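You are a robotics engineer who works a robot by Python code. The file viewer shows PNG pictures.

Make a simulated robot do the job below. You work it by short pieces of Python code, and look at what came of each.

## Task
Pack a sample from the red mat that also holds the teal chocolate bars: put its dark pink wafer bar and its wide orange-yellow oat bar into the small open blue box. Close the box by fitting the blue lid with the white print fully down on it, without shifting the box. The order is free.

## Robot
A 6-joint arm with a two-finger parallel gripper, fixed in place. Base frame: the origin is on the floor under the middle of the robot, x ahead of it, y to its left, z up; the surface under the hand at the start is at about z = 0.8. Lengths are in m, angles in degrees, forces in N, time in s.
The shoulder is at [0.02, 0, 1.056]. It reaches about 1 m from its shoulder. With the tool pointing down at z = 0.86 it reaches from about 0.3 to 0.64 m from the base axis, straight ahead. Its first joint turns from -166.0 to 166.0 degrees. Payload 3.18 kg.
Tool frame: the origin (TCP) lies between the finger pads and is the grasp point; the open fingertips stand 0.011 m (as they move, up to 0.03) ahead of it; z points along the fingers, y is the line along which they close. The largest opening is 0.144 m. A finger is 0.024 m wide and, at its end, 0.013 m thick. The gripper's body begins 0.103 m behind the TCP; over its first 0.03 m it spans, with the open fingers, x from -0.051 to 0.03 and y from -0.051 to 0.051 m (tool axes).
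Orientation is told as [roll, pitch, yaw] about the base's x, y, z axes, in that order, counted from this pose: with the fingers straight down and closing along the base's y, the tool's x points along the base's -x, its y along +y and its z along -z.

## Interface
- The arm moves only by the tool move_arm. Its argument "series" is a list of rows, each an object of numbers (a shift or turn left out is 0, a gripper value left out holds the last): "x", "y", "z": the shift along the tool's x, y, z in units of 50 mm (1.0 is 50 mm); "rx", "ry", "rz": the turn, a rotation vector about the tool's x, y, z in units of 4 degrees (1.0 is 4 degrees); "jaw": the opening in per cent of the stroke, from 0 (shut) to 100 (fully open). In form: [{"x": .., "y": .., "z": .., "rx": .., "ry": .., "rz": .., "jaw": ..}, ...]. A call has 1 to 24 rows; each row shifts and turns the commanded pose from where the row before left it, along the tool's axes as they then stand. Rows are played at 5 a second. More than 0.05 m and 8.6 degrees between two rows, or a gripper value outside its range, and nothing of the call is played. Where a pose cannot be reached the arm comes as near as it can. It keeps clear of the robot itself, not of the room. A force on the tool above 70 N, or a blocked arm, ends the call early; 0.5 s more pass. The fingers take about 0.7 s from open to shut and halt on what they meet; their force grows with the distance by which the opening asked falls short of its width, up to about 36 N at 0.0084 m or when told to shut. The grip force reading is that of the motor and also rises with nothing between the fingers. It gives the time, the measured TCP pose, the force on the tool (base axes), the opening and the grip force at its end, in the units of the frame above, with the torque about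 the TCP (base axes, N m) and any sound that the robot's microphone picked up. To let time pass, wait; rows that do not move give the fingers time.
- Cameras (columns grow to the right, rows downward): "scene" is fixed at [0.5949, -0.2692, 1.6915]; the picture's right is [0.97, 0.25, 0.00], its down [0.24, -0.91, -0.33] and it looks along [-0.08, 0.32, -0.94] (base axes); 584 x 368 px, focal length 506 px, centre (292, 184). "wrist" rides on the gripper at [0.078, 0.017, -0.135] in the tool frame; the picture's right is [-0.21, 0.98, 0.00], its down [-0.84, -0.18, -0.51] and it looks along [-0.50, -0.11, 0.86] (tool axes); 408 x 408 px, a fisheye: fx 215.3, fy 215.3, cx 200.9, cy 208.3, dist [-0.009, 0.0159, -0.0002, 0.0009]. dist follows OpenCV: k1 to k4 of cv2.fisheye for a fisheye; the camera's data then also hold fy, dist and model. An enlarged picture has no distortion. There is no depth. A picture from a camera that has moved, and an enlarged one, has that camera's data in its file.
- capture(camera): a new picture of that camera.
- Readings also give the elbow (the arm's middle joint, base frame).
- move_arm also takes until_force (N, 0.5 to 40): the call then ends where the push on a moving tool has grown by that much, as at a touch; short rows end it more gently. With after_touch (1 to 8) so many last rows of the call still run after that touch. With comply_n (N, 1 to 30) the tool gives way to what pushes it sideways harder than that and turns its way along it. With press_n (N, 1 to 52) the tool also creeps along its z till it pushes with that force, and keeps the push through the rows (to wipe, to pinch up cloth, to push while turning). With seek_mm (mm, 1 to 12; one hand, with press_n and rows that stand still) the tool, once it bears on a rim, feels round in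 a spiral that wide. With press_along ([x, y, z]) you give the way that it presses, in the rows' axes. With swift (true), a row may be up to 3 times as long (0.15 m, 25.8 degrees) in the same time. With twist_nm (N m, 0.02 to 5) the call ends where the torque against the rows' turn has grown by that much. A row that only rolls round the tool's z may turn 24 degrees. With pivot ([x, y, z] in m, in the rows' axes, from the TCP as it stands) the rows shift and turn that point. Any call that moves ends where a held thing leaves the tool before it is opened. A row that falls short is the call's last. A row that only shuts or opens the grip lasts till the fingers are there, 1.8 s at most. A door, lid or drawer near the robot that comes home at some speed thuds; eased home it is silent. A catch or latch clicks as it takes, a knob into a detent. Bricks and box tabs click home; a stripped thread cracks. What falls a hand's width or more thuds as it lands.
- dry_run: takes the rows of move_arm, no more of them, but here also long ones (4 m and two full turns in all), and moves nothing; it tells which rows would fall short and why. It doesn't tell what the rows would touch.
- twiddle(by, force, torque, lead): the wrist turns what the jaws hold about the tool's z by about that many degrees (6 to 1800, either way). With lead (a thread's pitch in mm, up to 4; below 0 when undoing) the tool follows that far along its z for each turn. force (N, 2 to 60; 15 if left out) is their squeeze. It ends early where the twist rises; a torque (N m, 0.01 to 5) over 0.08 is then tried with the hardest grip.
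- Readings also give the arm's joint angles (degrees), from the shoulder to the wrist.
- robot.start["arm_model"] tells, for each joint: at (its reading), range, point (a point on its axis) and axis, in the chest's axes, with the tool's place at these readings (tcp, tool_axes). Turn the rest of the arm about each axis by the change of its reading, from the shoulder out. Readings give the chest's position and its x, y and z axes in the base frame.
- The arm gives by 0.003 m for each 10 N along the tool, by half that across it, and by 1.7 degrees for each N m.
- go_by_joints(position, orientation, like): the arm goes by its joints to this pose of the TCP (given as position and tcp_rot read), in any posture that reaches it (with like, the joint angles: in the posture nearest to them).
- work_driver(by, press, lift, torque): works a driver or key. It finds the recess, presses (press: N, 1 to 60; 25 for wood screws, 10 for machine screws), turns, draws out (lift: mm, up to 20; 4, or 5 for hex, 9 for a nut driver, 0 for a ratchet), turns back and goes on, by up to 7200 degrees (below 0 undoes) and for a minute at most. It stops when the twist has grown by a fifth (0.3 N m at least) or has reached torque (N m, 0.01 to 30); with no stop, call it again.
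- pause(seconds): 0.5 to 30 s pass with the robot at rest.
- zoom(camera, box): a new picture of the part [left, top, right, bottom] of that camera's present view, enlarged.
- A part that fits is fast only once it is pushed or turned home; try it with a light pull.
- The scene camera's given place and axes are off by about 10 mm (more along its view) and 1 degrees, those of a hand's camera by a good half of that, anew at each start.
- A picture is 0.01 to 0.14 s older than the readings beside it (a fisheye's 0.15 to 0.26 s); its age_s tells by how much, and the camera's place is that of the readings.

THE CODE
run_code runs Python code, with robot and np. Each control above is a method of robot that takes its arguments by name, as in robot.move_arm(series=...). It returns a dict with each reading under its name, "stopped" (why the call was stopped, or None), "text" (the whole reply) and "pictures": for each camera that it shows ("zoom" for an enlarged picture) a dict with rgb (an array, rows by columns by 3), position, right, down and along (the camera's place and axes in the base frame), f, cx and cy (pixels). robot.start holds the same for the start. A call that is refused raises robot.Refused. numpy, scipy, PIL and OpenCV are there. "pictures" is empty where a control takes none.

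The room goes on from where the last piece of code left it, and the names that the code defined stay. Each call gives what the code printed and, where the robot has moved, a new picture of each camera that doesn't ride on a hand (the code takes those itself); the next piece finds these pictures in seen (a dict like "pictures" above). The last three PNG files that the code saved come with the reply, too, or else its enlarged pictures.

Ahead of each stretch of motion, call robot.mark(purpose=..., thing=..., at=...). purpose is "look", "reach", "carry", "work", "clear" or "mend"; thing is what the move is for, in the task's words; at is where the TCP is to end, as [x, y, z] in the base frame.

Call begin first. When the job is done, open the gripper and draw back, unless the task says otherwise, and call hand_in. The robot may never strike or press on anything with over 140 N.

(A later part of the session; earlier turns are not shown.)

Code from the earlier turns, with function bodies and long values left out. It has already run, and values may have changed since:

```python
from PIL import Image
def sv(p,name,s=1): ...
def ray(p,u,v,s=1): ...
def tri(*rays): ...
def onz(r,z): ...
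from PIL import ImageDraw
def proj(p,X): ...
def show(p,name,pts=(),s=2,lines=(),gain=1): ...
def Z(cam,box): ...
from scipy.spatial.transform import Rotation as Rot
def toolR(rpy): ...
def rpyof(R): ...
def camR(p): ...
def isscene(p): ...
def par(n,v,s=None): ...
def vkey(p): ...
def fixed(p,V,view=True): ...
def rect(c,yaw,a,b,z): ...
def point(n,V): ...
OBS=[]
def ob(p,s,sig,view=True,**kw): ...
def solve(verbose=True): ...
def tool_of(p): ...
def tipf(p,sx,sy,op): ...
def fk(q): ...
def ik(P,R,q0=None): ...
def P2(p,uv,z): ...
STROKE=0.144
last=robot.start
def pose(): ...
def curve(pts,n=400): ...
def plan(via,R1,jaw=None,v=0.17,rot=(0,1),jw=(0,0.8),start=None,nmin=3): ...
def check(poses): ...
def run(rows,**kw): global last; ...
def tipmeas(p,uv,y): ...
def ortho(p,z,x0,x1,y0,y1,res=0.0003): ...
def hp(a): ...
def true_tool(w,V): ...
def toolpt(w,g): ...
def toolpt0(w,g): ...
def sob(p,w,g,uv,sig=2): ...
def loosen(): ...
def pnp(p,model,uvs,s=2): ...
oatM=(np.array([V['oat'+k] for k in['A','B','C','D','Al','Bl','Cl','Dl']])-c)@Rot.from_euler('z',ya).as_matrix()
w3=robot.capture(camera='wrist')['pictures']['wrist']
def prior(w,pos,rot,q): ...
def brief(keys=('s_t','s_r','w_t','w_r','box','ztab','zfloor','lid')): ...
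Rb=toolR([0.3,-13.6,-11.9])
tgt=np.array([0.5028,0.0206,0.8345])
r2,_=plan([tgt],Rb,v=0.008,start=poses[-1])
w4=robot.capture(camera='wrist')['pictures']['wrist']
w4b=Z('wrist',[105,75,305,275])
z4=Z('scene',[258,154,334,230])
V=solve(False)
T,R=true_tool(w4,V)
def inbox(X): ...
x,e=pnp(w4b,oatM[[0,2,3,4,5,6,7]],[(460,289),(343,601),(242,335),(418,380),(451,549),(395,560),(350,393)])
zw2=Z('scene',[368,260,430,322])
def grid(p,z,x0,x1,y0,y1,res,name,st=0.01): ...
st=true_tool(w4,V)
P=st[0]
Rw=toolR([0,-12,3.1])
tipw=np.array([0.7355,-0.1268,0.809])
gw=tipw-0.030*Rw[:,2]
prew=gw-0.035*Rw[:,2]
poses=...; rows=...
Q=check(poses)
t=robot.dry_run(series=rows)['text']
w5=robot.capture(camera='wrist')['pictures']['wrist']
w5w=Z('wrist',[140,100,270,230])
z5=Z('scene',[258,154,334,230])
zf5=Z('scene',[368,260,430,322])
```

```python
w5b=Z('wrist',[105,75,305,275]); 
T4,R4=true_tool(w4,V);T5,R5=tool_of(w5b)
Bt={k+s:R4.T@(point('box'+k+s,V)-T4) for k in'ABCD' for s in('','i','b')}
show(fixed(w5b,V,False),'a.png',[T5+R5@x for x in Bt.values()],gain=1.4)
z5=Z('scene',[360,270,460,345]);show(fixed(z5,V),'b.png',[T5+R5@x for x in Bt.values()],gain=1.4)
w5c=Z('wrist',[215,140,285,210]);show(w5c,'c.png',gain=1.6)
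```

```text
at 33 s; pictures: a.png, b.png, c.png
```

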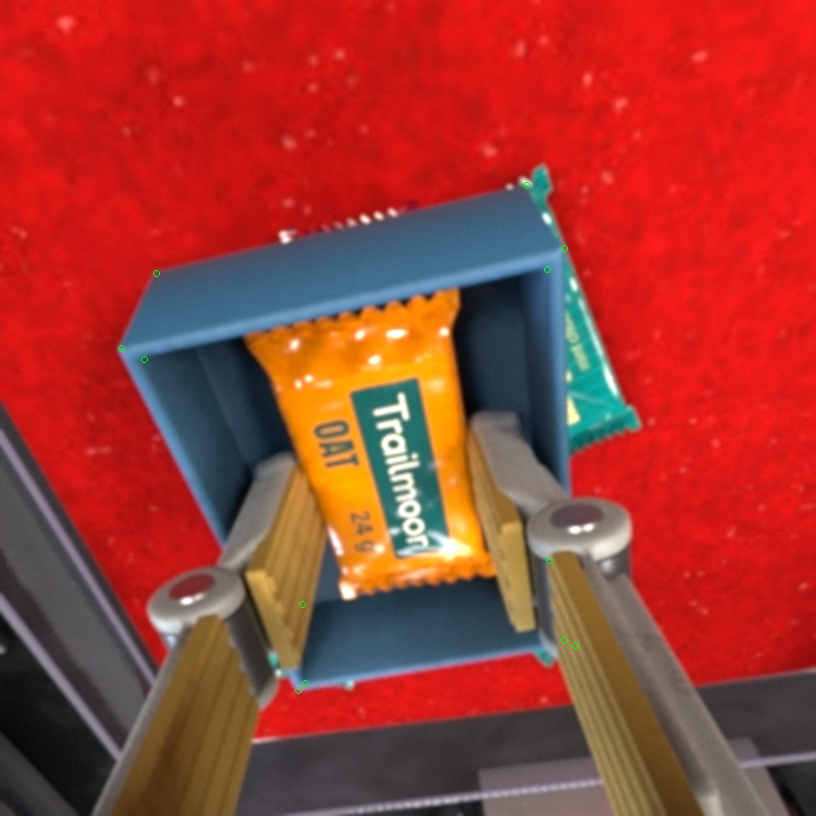

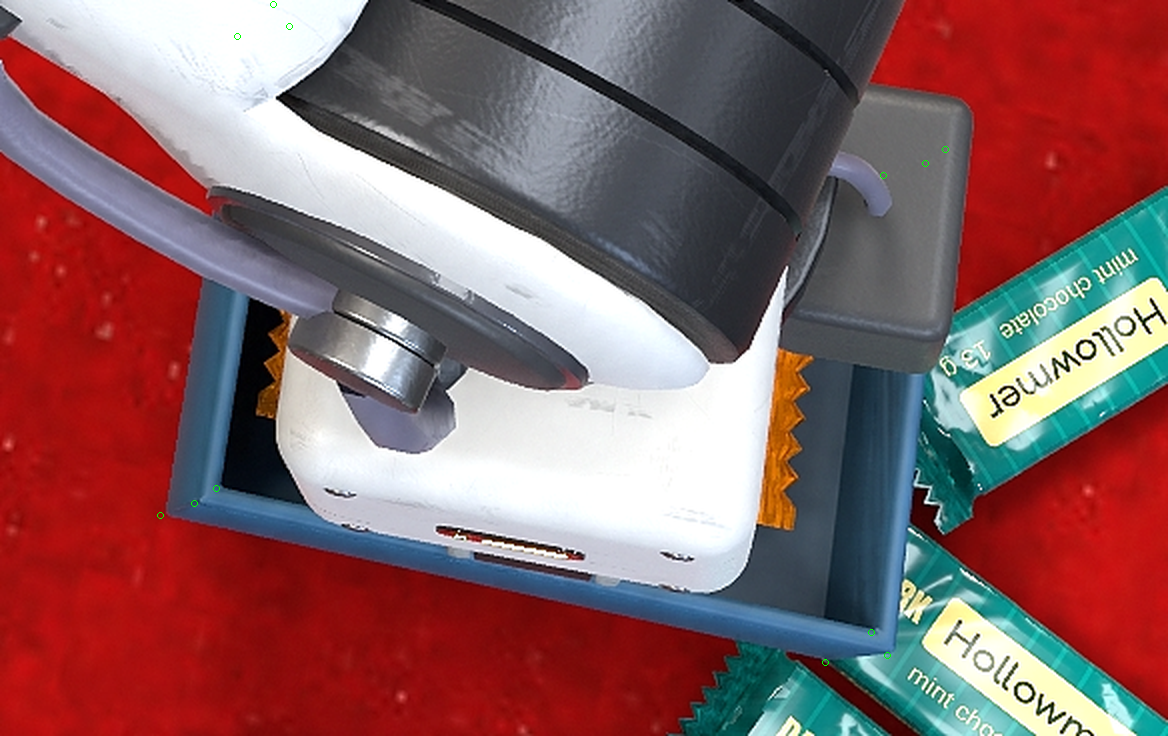

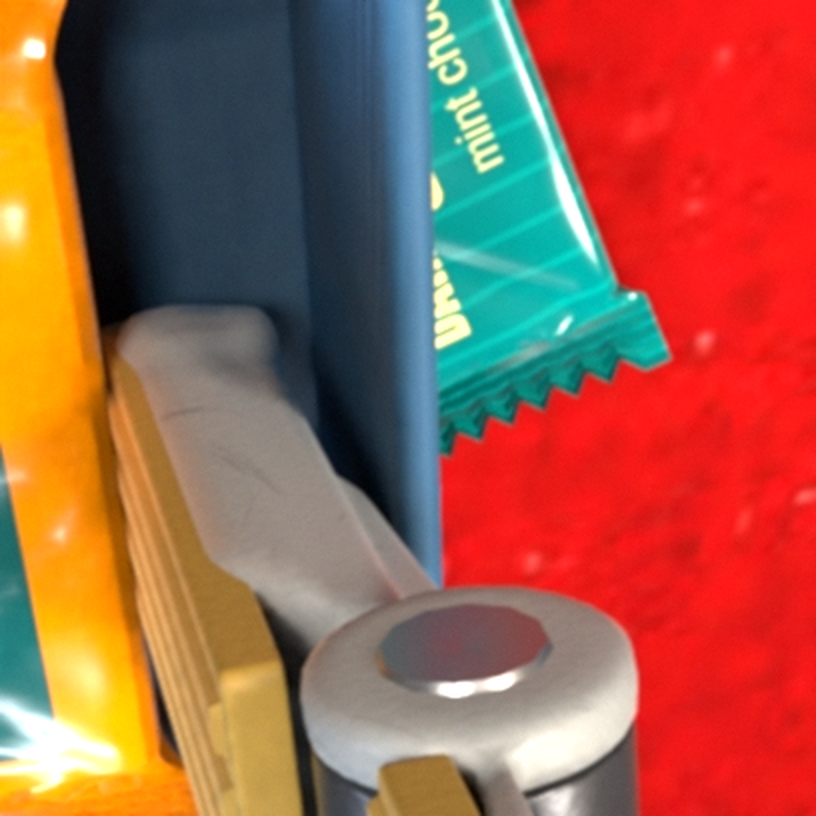

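```python
box0=V['box'].copy()
def meanpose(w):
    T,R=tool_of(w);p,r=fk(last['joint angles'])
    return (T+np.array(last['position'])+p)/3,Rot.from_matrix([R,r,toolR(last['tcp_rot'])]).mean().as_matrix()
st=meanpose(w5);P=st[0];tg=T4+[0,0,0.008]
rows,poses=plan([P+[-0.006,0,0.03],P+[-0.04,0.02,0.058],T4+[0.02,-0.012,0.095],T4+[0,0,0.07],T4+[0,0,0.04],tg],R4,v=0.12,start=st,rot=(0.1,0.8))
for r in rows: r['jaw']=100*0.0405/STROKE
Q=check(poses);t=robot.dry_run(series=rows)['text'];print(t)
assert Q[:,5].max()<54.7 and 'every row' in t
robot.mark(purpose='mend',thing='small open blue box',at=[float(x) for x in T4])
run(rows)
w6=robot.capture(camera='wrist')['pictures']['wrist']
w6b=Z('wrist',[105,75,305,275]); T6,R6=tool_of(w6b)
show(fixed(w6b,V,False),'a.png',[T6+R6@x for x in Bt.values()],gain=1.3)
z6=Z('scene',[258,154,334,230]); show(fixed(z6,V),'b.png',[point('box'+k+s,V)+[0,0,0.008] for k in'ABCD' for s in('','i')],gain=1.3)
print(meanpose(w6)[0],rpyof(meanpose(w6)[1]),tg)
```

```text
n 20 jmin [ -4.6  22.5  -0.   62.  -14.8  15.4 -16.6] jmax [ 11.5  54.6   0.  122.2   3.8  52.7  30.4]
every row is in reach
clock: 37.5
position: [0.5013, 0.0215, 0.8444]
tcp_rot: [-0.1, -13.8, -11.7]
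force: [0.8, 0.2, -0.5]
moment: [-0.01, 0.0, 0.0]
opening: 0.0405
finger_force: 0.0
joint angles: [-4.7, 29.5, 0.0, 122.2, -15.0, 15.5, 30.4]
elbow: [0.2476, 0.0196, 1.3832]
joints allow a turn about the tool's z of: [140.0, -200.0]
chest position: [-0.0002, -0.0007, 1.0568]
chest axes: [[1.0, 0.0, 0.0], [0.0, 1.0, 0.0], [0.0, 0.0, 1.0]]
[0.5016 0.0214 0.8434] [ -0.0957 -13.851  -11.7373] [0.5012 0.0206 0.843 ]
at 37 s; pictures: scene, a.png, b.png
```

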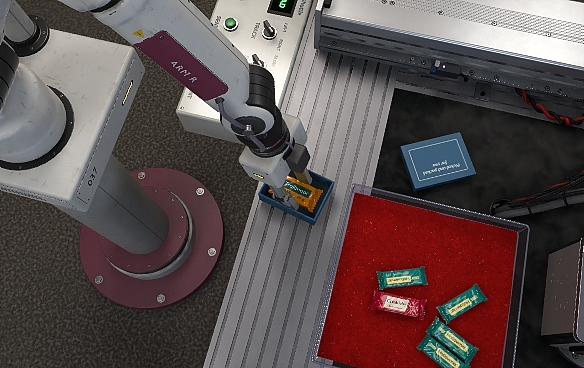

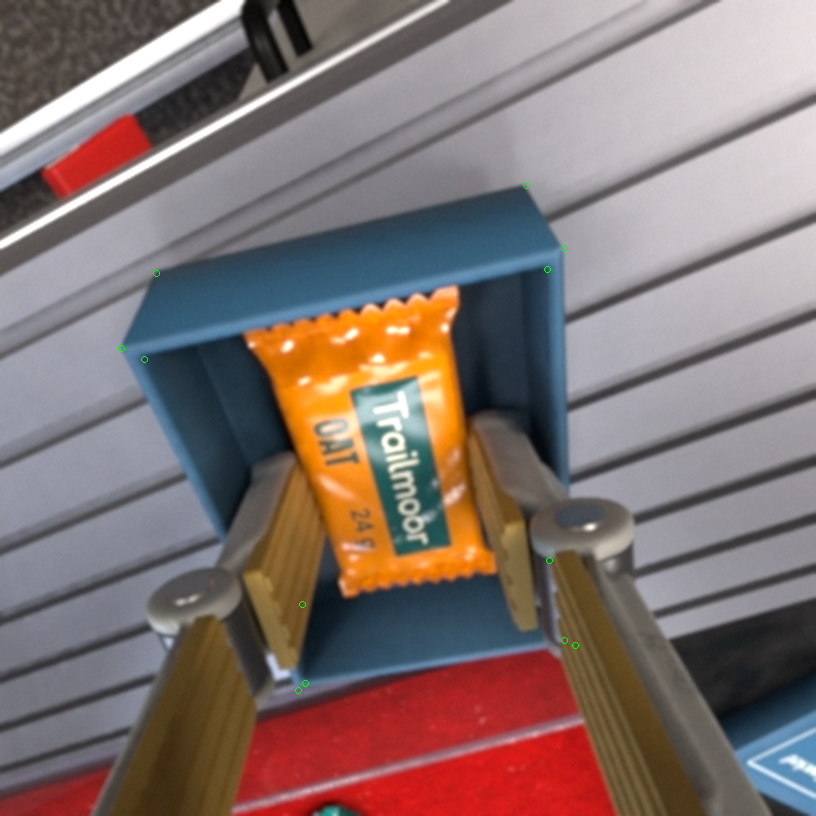

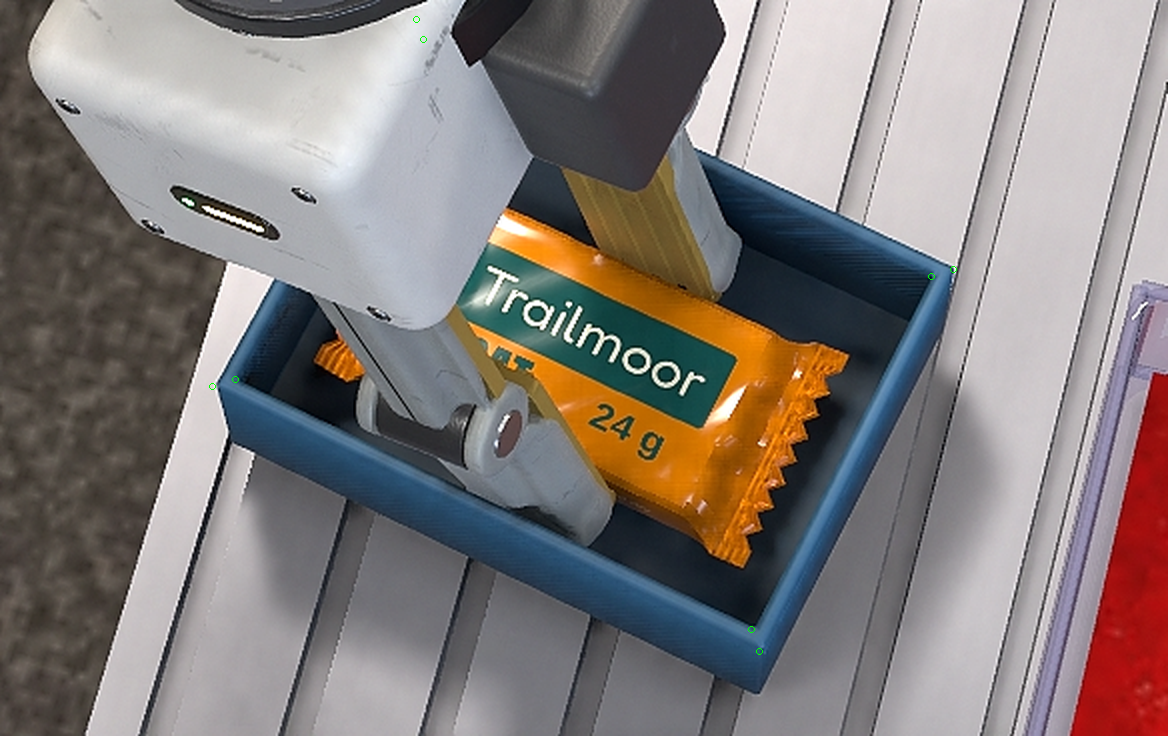

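```python
st=meanpose(w6)
rows,_=plan([st[0]+[-0.0005,-0.0002,-0.0085]],st[1],v=0.009,start=st)
run(rows,until_force=2.5)
run([{'jaw':100*0.0335/STROKE}])
def boxcheck(name='b.png'):
    z=Z('scene',[258,154,334,230]);W=dict(V);W['box']=box0
    show(fixed(z,V0),name,[point('box'+k+s,V0) for k in'ABCD' for s in('','i')],gain=1.3);return z
V0=dict(V)
z7=boxcheck()
w7b=Z('wrist',[105,75,305,275]); T7,R7=tool_of(w7b)
show(fixed(w7b,V,False),'a.png',[T7+R7@x for x in Bt.values()],gain=1.3)
```

```text
clock: 39.3
position: [0.5006, 0.0206, 0.8378]
tcp_rot: [-0.1, -13.8, -11.7]
force: [-0.4, -0.5, 0.1]
moment: [-0.02, 0.01, 0.0]
opening: 0.0405
finger_force: 0.1
joint angles: [-4.7, 30.2, 0.0, 122.3, -15.8, 14.7, 31.3]
elbow: [0.2497, 0.0189, 1.3764]
joints allow a turn about the tool's z of: [140.0, -200.0]
chest position: [-0.0002, -0.0007, 1.0568]
chest axes: [[1.0, 0.0, 0.0], [0.0, 1.0, 0.0], [0.0, 0.0, 1.0]]
stopped in row 7: the force on the tool changed by as much as was asked; the commanded pose now lies on the row's line, as far along as the tool got
clock: 39.8
position: [0.5002, 0.0211, 0.8369]
tcp_rot: [-0.1, -13.8, -11.7]
force: [-0.5, 1.0, -0.5]
mean force: [0.08, 0.31, 0.12]
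moment: [0.03, 0.0, 0.02]
opening: 0.0398
finger_force: 23.7
joint angles: [-4.6, 30.2, 0.0, 122.3, -15.7, 14.7, 31.0]
elbow: [0.2498, 0.0173, 1.3783]
joints allow a turn about the tool's z of: [140.0, -200.0]
chest position: [-0.0002, -0.0007, 1.0568]
chest axes: [[1.0, 0.0, 0.0], [0.0, 1.0, 0.0], [0.0, 0.0, 1.0]]
at 40 s; pictures: scene, b.png, a.png
```

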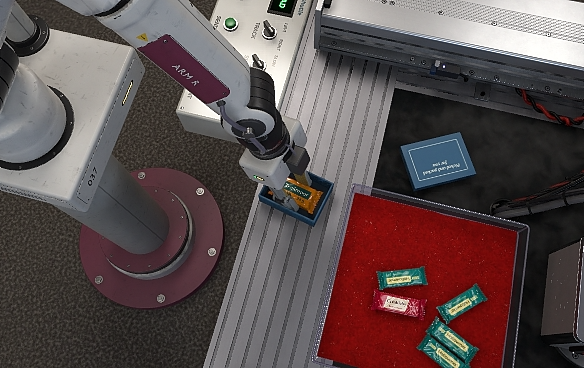

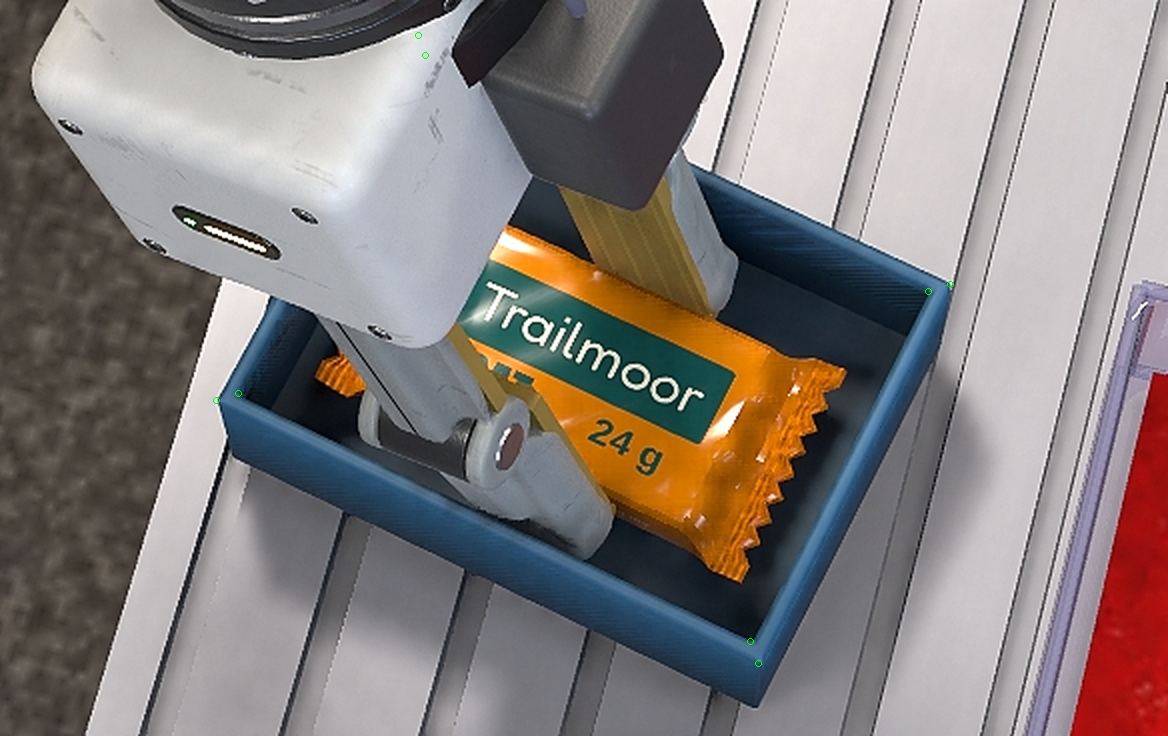

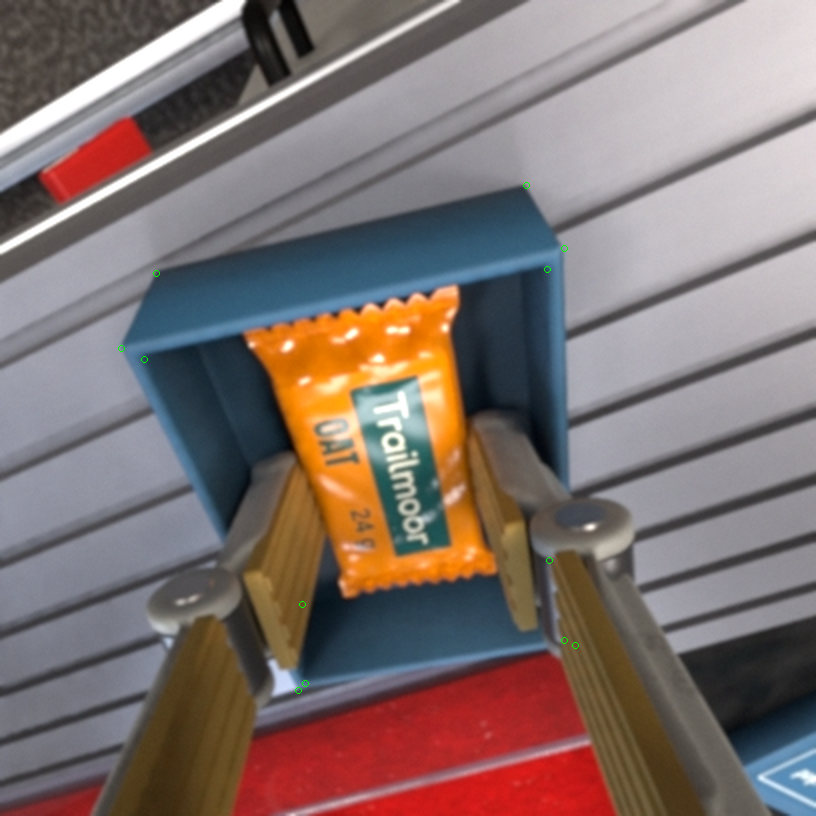

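```python
def intool(p,uv,x):
    T,R=tool_of(p);o,d=ray(fixed(p,V,False),*uv,2);o=R.T@(o-T);d=R.T@d;return o+d*(x-o[0])/d[0]
for uv in[(272,322),(285,395),(338,475),(352,485),(435,585)]:
    print(uv,[intool(w5c,uv,x)-[0,0.0199,0.030] for x in(0.012,0.009,0.006)])
w7=robot.capture(camera='wrist')['pictures']['wrist'];st=meanpose(w7)
rows,_=plan([st[0]+[0,0,0.012]],st[1],v=0.02,start=st)
run(rows+[{}])
z8=boxcheck()
w8b=Z('wrist',[105,75,305,275])
show(fixed(w8b,V,False),'a.png',[point('box'+k+s,V) for k in'ABCD' for s in('','i')],gain=1.3)
```

```text
(272, 322) [array([ 0.012 ,  0.0127, -0.0057]), array([0.009 , 0.0136, 0.0023]), array([0.006 , 0.0146, 0.0103])]
(285, 395) [array([ 0.012 ,  0.0114, -0.0198]), array([ 0.009 ,  0.0122, -0.0125]), array([ 0.006 ,  0.0131, -0.0052])]
(338, 475) [array([ 0.012 ,  0.0124, -0.0342]), array([ 0.009 ,  0.0133, -0.0276]), array([ 0.006 ,  0.0141, -0.021 ])]
(352, 485) [array([ 0.012 ,  0.0129, -0.036 ]), array([ 0.009 ,  0.0138, -0.0295]), array([ 0.006 ,  0.0147, -0.0231])]
(435, 585) [array([ 0.012 ,  0.0147, -0.051 ]), array([ 0.009 ,  0.0157, -0.0453]), array([ 0.006 ,  0.0167, -0.0396])]
clock: 41.0
position: [0.5004, 0.0218, 0.8488]
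tcp_rot: [-0.1, -13.8, -11.7]
force: [-0.2, -1.0, 0.2]
moment: [-0.05, 0.01, -0.01]
opening: 0.0398
finger_force: 23.7
joint angles: [-4.7, 28.7, 0.0, 122.1, -14.1, 16.4, 29.6]
elbow: [0.2419, 0.0194, 1.3843]
joints allow a turn about the tool's z of: [140.0, -200.0]
chest position: [-0.0002, -0.0007, 1.0568]
chest axes: [[1.0, 0.0, 0.0], [0.0, 1.0, 0.0], [0.0, 0.0, 1.0]]
at 41 s; pictures: scene, b.png, a.png
```

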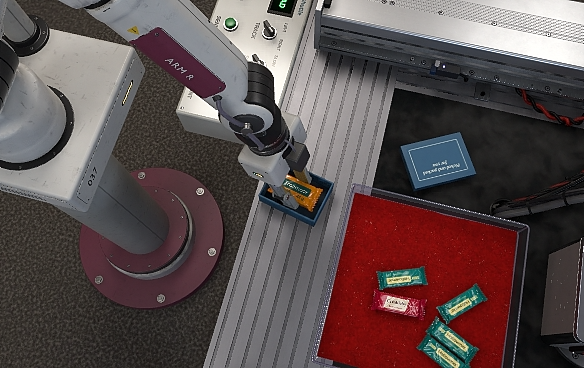

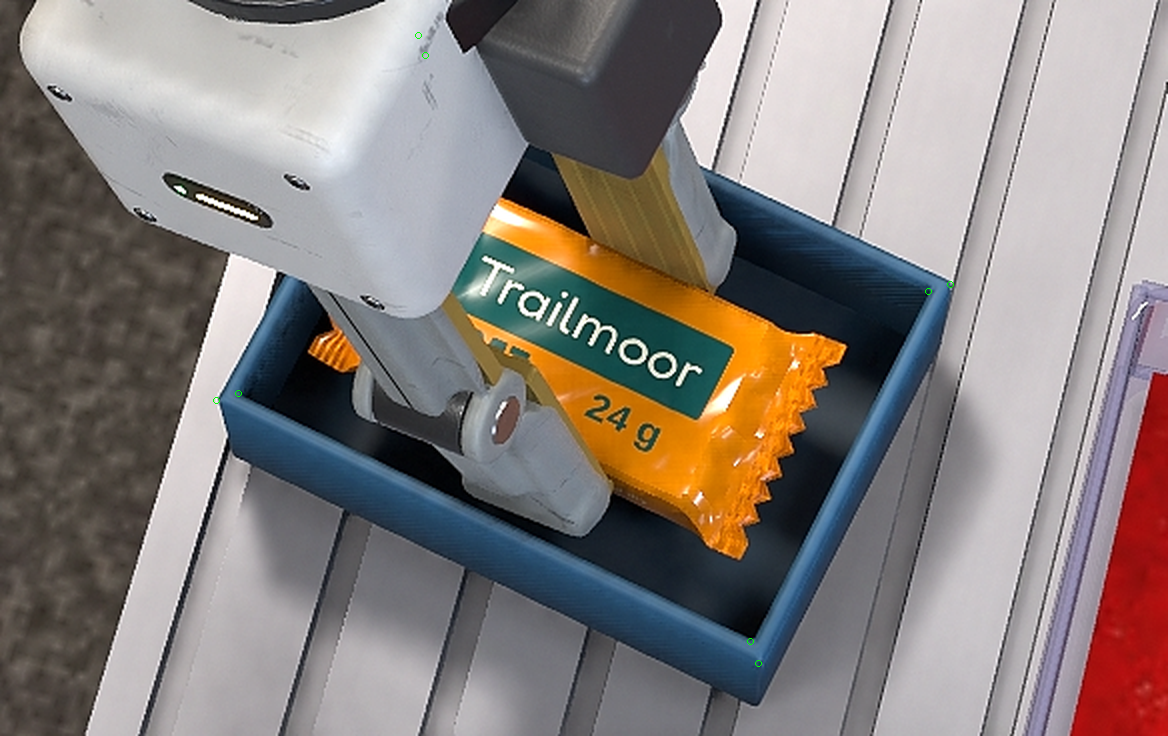

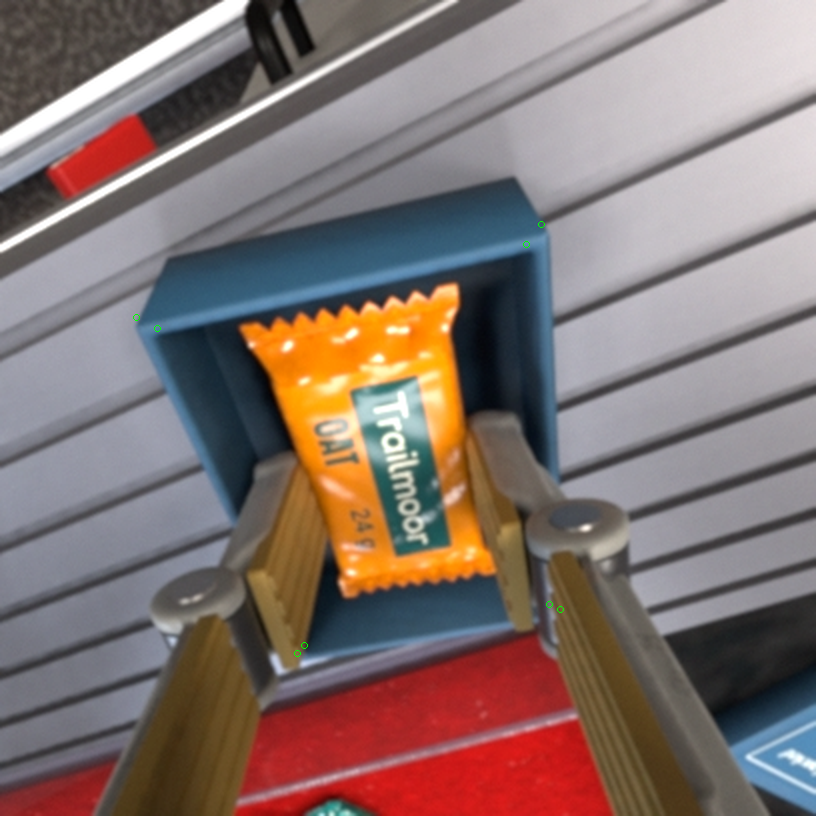

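```python
robot.mark(purpose='clear',thing='wide orange-yellow oat bar',at=[0.5006,0.021,0.869])
run([{'jaw':100*0.0428/STROKE},{}])
z9=boxcheck()
w9=robot.capture(camera='wrist')['pictures']['wrist']
w9b=Z('wrist',[135,110,275,250])
show(fixed(w9b,V,False),'a.png',[],gain=1.5)
```

```text
clock: 41.9
position: [0.5005, 0.0218, 0.8488]
tcp_rot: [-0.1, -13.8, -11.7]
force: [-0.9, 0.4, 0.5]
mean force: [0.17, -0.04, -0.27]
moment: [0.01, -0.06, -0.03]
opening: 0.0432
finger_force: 0.1
joint angles: [-4.7, 28.7, 0.0, 122.1, -14.1, 16.4, 29.6]
elbow: [0.2419, 0.0194, 1.3843]
joints allow a turn about the tool's z of: [140.0, -200.0]
chest position: [-0.0002, -0.0007, 1.0568]
chest axes: [[1.0, 0.0, 0.0], [0.0, 1.0, 0.0], [0.0, 0.0, 1.0]]
at 42 s; pictures: scene, b.png, a.png
```

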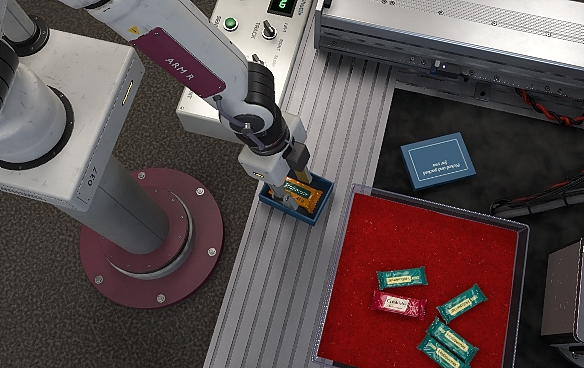

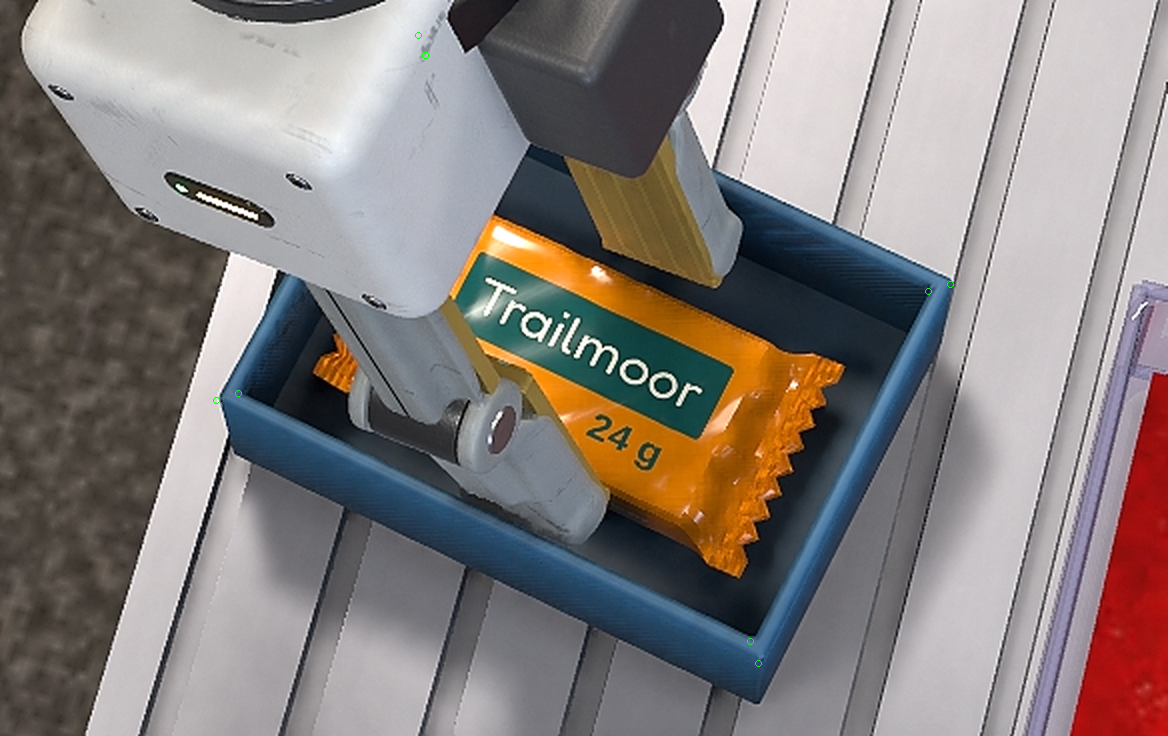

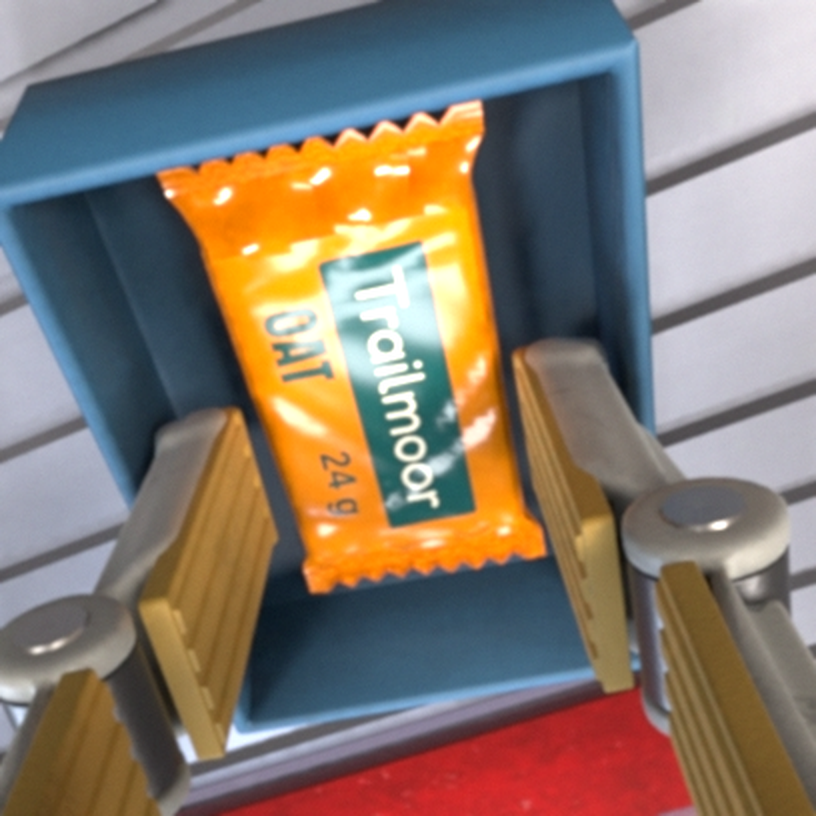

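```python
st=meanpose(w9);P=st[0]
rows,poses=plan([P+[0,0,0.03],P+[0,0,0.055],P+[0.02,-0.012,0.072],prew+[-0.04,0.02,0.05],prew-0.03*Rw[:,2],prew],Rw,v=0.17,start=st,rot=(0.15,0.85))
Q=check(poses);t=robot.dry_run(series=rows)['text'];print(t)
assert Q[:,5].max()<54.7 and 'every row' in t
run([{'jaw':100*0.037/STROKE}])
assert last['opening']<0.0382 and last['finger_force']<2
robot.mark(purpose='reach',thing='dark pink wafer bar',at=[float(x) for x in gw])
run(rows+[{}]);print(prew)
w10=robot.capture(camera='wrist')['pictures']['wrist']
w10w=Z('wrist',[145,100,275,230]); show(w10w,'a.png',gain=1.2)
zf10=Z('scene',[368,272,430,334]);show(zf10,'c.png')
```

```text
n 14 jmin [ -4.8  23.3  -0.   62.6 -13.3  17.4 -16.6] jmax [ 11.4  54.6   0.  122.    3.8  52.   28.8]
every row is in reach
clock: 42.5
position: [0.5005, 0.0218, 0.8489]
tcp_rot: [-0.1, -13.8, -11.7]
force: [0.3, 0.0, 0.7]
mean force: [-0.05, -0.11, -0.21]
moment: [-0.01, 0.01, -0.03]
opening: 0.0372
finger_force: 0.1
joint angles: [-4.7, 28.7, 0.0, 122.1, -14.1, 16.4, 29.6]
elbow: [0.2419, 0.0194, 1.3843]
joints allow a turn about the tool's z of: [140.0, -200.0]
chest position: [-0.0002, -0.0007, 1.0568]
chest axes: [[1.0, 0.0, 0.0], [0.0, 1.0, 0.0], [0.0, 0.0, 1.0]]
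clock: 45.7
position: [0.7215, -0.1281, 0.8749]
tcp_rot: [-0.2, -11.9, 3.2]
force: [0.0, -0.6, -0.8]
moment: [0.03, -0.01, -0.02]
opening: 0.0372
finger_force: 0.0
joint angles: [11.4, 54.4, 0.0, 62.7, 3.7, 51.2, -16.5]
elbow: [0.3564, -0.0679, 1.2529]
joints allow a turn about the tool's z of: [190.0, -150.0]
chest position: [-0.0002, -0.0007, 1.0568]
chest axes: [[1.0, 0.0, 0.0], [0.0, 1.0, 0.0], [0.0, 0.0, 1.0]]
[ 0.722  -0.1275  0.8726]
at 46 s; pictures: scene, a.png, c.png
```

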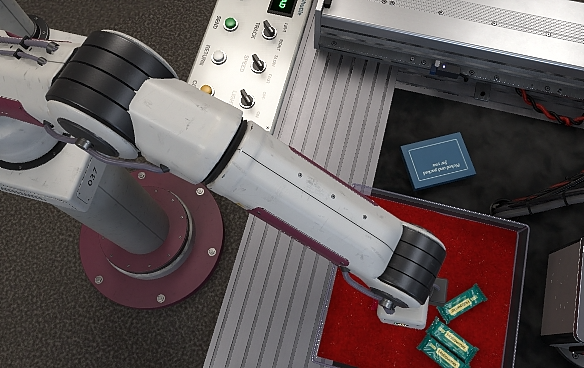

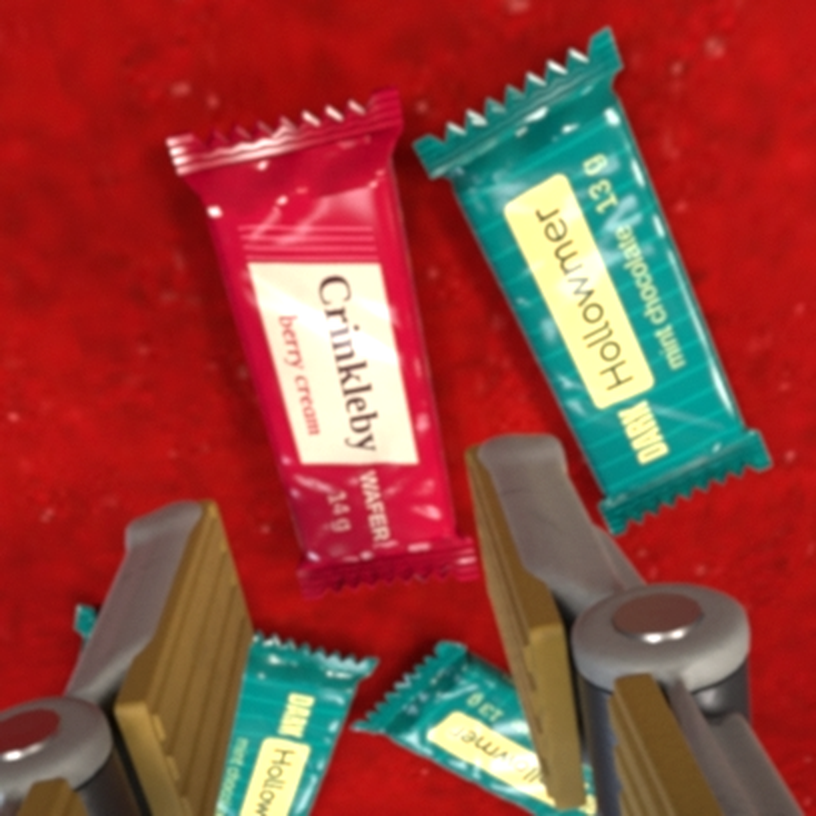

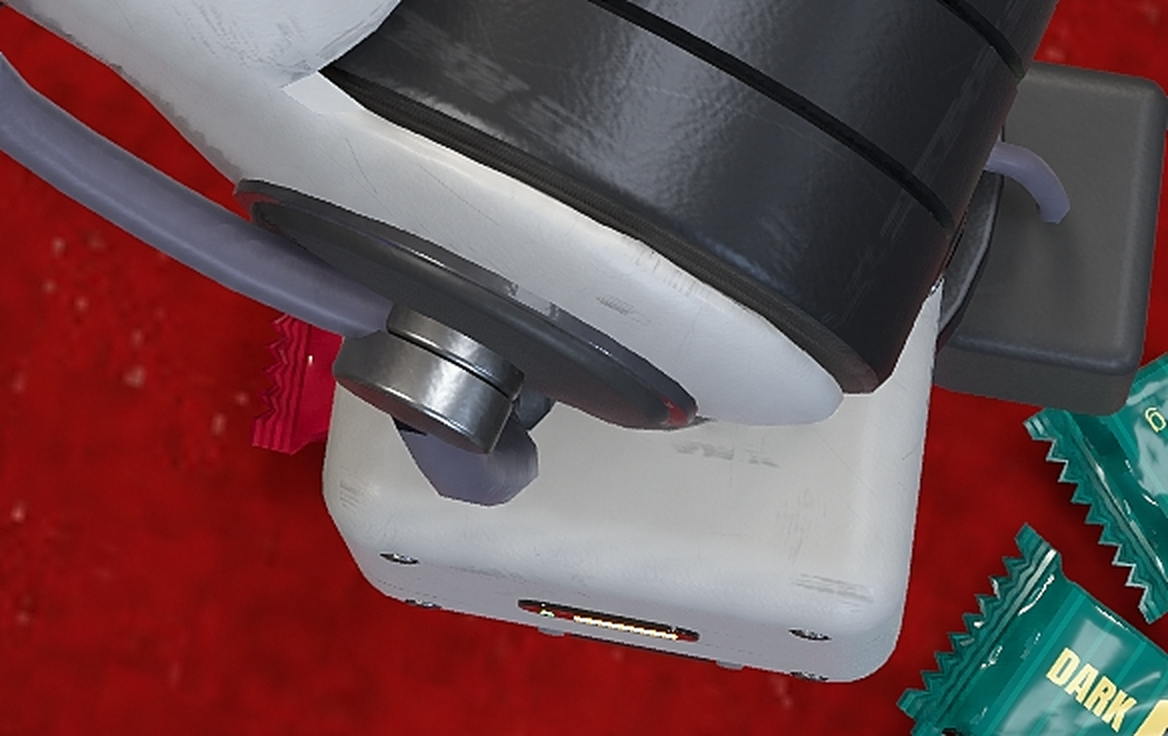

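```python
ob(zw2,2,2.5,uA=(289,344),uB=(913,471),uC=(878,718),uD=(248,587),uAl=(450,427),uBl=(706,479),uCl=(655,614),uDl=(398,560),tA=(315,134),tB=(888,73),tC=(929,291),tD=(351,353))
ob(w10w,2,2.5,uA=(398,87),uB=(484,577),uC=(303,597),uD=(166,139),uAl=(380,264),uBl=(418,463),uCl=(299,464),uDl=(248,263),tA=(609,26),tB=(772,466),tC=(613,535),tD=(413,142))
prior(w10,last['position'],last['tcp_rot'],last['joint angles'])
sob(zf10,w10,lambda V:V['scUR'],(810,633),2)
par('tz2',0.030,0.001)
for uv,sx,sy in[((214,501),1,-1),((254,638),-1,-1),((466,448),1,1)]:
    OBS.append((w10w,toolpt0(w10,lambda V,sx=sx,sy=sy:np.array([sx*V['tip'][0],sy*.0186,V['tz2'][0]])),np.array(uv)/2,1.5,False))
V=solve(False);brief();print(V['tz2'])
T,R=true_tool(w10,V);print(T,rpyof(R),meanpose(w10)[0])
P=np.array([V['u'+k] for k in'ABCD']);d=P[1]+P[2]-P[0]-P[3];yw=np.arctan2(d[1],d[0]);cw=P.mean(0);cw[2]=np.mean([V['u'+k+'l'][2] for k in'ABCD']);print(cw,np.degrees(yw))
wafM=(np.array([V['u'+k] for k in['A','B','C','D','Al','Bl','Cl','Dl']])-cw)@Rot.from_euler('z',yw).as_matrix();print(wafM)
for z in np.arange(0.799,0.807,0.0005):
    a=hp(ortho(zw2,z,0.69,0.76,-0.158,-0.148));b=hp(ortho(w10w,z,0.69,0.76,-0.158,-0.148))
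    c=hp(ortho(zw2,z,0.727,0.775,-0.105,-0.096));d=hp(ortho(w10w,z,0.727,0.775,-0.105,-0.096))
    e=hp(ortho(zw2,z,0.662,0.674,-0.16,-0.115));f=hp(ortho(w10w,z,0.662,0.674,-0.16,-0.115))
    print(round(z,4),[np.corrcoef(x.ravel(),y.ravel())[0,1].round(2) for x,y in((a,b),(c,d),(e,f))])
grid(w10w,0.811,0.66,0.80,-0.17,-0.06,0.000125,'a.png')
```

```text
s_t [-0.0071 -0.015   0.0216]
s_r [-0.008  -0.0171 -0.0002]
w_t [-0.0009  0.0057  0.0037]
w_r [-0.0027 -0.0053  0.0028]
box [ 0.5047  0.0202 -0.2114  0.1097  0.0798  0.8292  0.003 ]
ztab [0.7954]
zfloor [0.7997]
lid [0.7401 0.1454 0.4989 0.115  0.0853 0.8129 0.7976 0.0911 0.0611]
v0.3611,0.0207,1.0923 [ 0.0003 -0.0002 -0.0001 -0.0001 -0.0018 -0.0009]
v0.6409,0.0106,1.0056 [-0.0009 -0.0001  0.001   0.0007  0.0066  0.0008]
v0.6653,0.0107,0.9497 [ 0.0002 -0.0001 -0.001  -0.0022 -0.0005 -0.0009]
v0.4027,0.0552,0.9985 [ 0.0001  0.0002  0.0003  0.0005 -0.0021  0.0001]
v0.3994,0.0593,0.9467 [ 0.0003  0.0003 -0.      0.0009  0.0007  0.001 ]
v0.6175,-0.1169,0.9911 [-0.0004  0.0002 -0.      0.0001  0.0002  0.0003]
[0.03]
[ 0.7215 -0.1278  0.8749] [ -0.0948 -11.9675   3.1363] [ 0.722  -0.1281  0.8749]
[ 0.7203 -0.1267  0.8124] 3.0976749887460344
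[[-0.044   0.0172 -0.0033]
 [ 0.0443  0.0173 -0.0016]
 [ 0.0442 -0.0173 -0.0055]
 [-0.0444 -0.0172 -0.0038]
 [-0.0204  0.0099 -0.0006]
 [ 0.0156  0.0098  0.0003]
 [ 0.0108 -0.0102  0.0008]
 [-0.025  -0.0098 -0.0006]]
0.799 [np.float64(0.13), np.float64(0.14), np.float64(0.72)]
0.7995 [np.float64(0.13), np.float64(0.13), np.float64(0.73)]
0.8 [np.float64(0.13), np.float64(0.12), np.float64(0.72)]
0.8005 [np.float64(0.13), np.float64(0.11), np.float64(0.7)]
0.801 [np.float64(0.12), np.float64(0.1), np.float64(0.67)]
0.8015 [np.float64(0.11), np.float64(0.09), np.float64(0.63)]
0.802 [np.float64(0.1), np.float64(0.07), np.float64(0.58)]
0.8025 [np.float64(0.08), np.float64(0.06), np.float64(0.52)]
0.803 [np.float64(0.06), np.float64(0.05), np.float64(0.45)]
0.8035 [np.float64(0.05), np.float64(0.04), np.float64(0.39)]
0.804 [np.float64(0.04), np.float64(0.03), np.float64(0.32)]
0.8045 [np.float64(0.03), np.float64(0.03), np.float64(0.26)]
0.805 [np.float64(0.03), np.float64(0.02), np.float64(0.19)]
0.8055 [np.float64(0.02), np.float64(0.01), np.float64(0.13)]
0.806 [np.float64(0.02), np.float64(0.01), np.float64(0.07)]
0.8065 [np.float64(0.02), np.float64(-0.0), np.float64(0.03)]
0.807 [np.float64(0.02), np.float64(-0.01), np.float64(-0.01)]
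at 46 s; pictures: a.png
```

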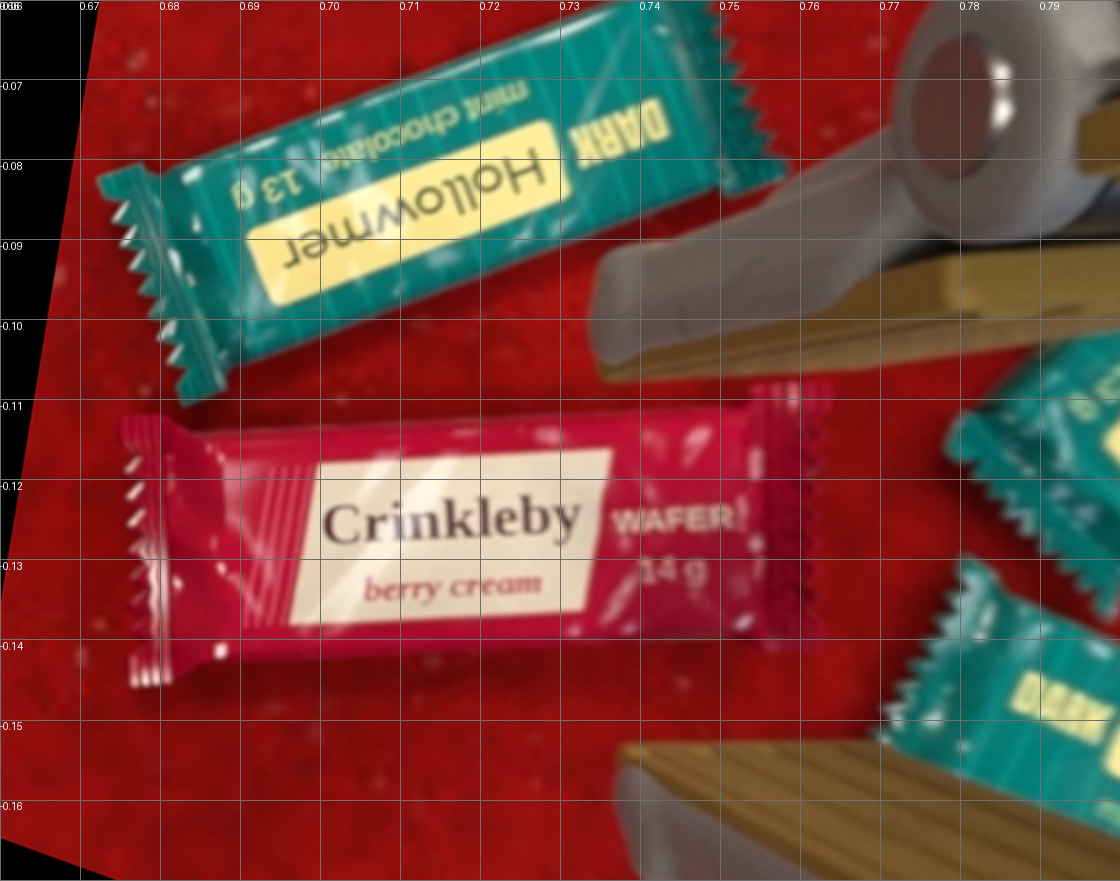

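```python
st=true_tool(w10,V);gw=np.array([0.7293,-0.1274,0.8362])
rows,poses=plan([gw],st[1],v=0.035,start=st)
run(rows,until_force=2)
if not last['stopped']:
    run([{'jaw':100*0.0255/STROKE},{}])
w11=robot.capture(camera='wrist')['pictures']['wrist']
w11w=Z('wrist',[135,100,275,240]); show(w11w,'a.png',gain=1.2)
```

```text
clock: 48.2
position: [0.7302, -0.1279, 0.8373]
tcp_rot: [-0.2, -12.0, 3.2]
force: [-0.3, -0.1, 0.6]
moment: [0.03, 0.02, -0.01]
opening: 0.0372
finger_force: 0.1
joint angles: [11.3, 58.3, 0.0, 61.2, 3.8, 48.7, -16.6]
elbow: [0.3703, -0.0688, 1.2332]
joints allow a turn about the tool's z of: [190.0, -150.0]
chest position: [-0.0002, -0.0007, 1.0568]
chest axes: [[1.0, 0.0, 0.0], [0.0, 1.0, 0.0], [0.0, 0.0, 1.0]]
stopped in row 8: the force on the tool changed by as much as was asked; the commanded pose now lies on the row's line, as far along as the tool got
at 48 s; pictures: scene, a.png
```

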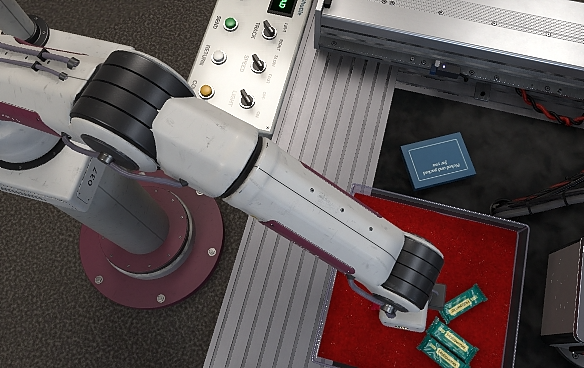

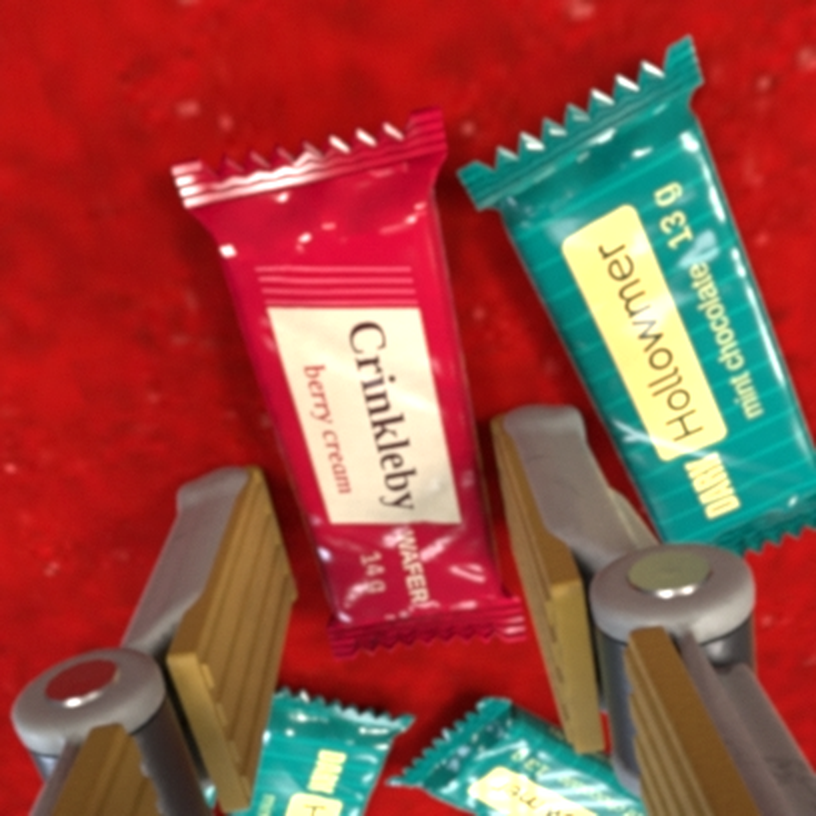

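```python
x,e=pnp(w11w,wafM,[(443,107),(527,637),(334,660),(171,166),(420,307),(461,523),(329,523),(267,307)]);T,R=tool_of(w11w);print(x,e,T,(T+R@[0,0,0.03])-x[:3])
assert (T+R@[0,0,0.03])[2]-x[2]<-0.0035
run([{'jaw':100*0.0255/STROKE},{}])
w11=robot.capture(camera='wrist')['pictures']['wrist']
w11w=Z('wrist',[135,100,275,240]); show(w11w,'a.png',gain=1.2)
```

```text
[ 0.7208 -0.1276  0.8159 -0.9419 -0.3418  2.6799] 1.057255021488487 [ 0.7307 -0.1284  0.838 ] [ 0.0162 -0.0005 -0.0072]
clock: 49.5
position: [0.7287, -0.1276, 0.8372]
tcp_rot: [-0.2, -12.0, 3.2]
force: [1.1, -0.1, 0.3]
mean force: [0.19, 0.26, 0.24]
moment: [-0.02, 0.03, 0.01]
opening: 0.0294
finger_force: 13.7
joint angles: [11.2, 58.1, 0.0, 61.8, 3.8, 48.4, -16.5]
elbow: [0.366, -0.0689, 1.2308]
joints allow a turn about the tool's z of: [190.0, -150.0]
chest position: [-0.0002, -0.0007, 1.0568]
chest axes: [[1.0, 0.0, 0.0], [0.0, 1.0, 0.0], [0.0, 0.0, 1.0]]
at 49 s; pictures: scene, a.png
```

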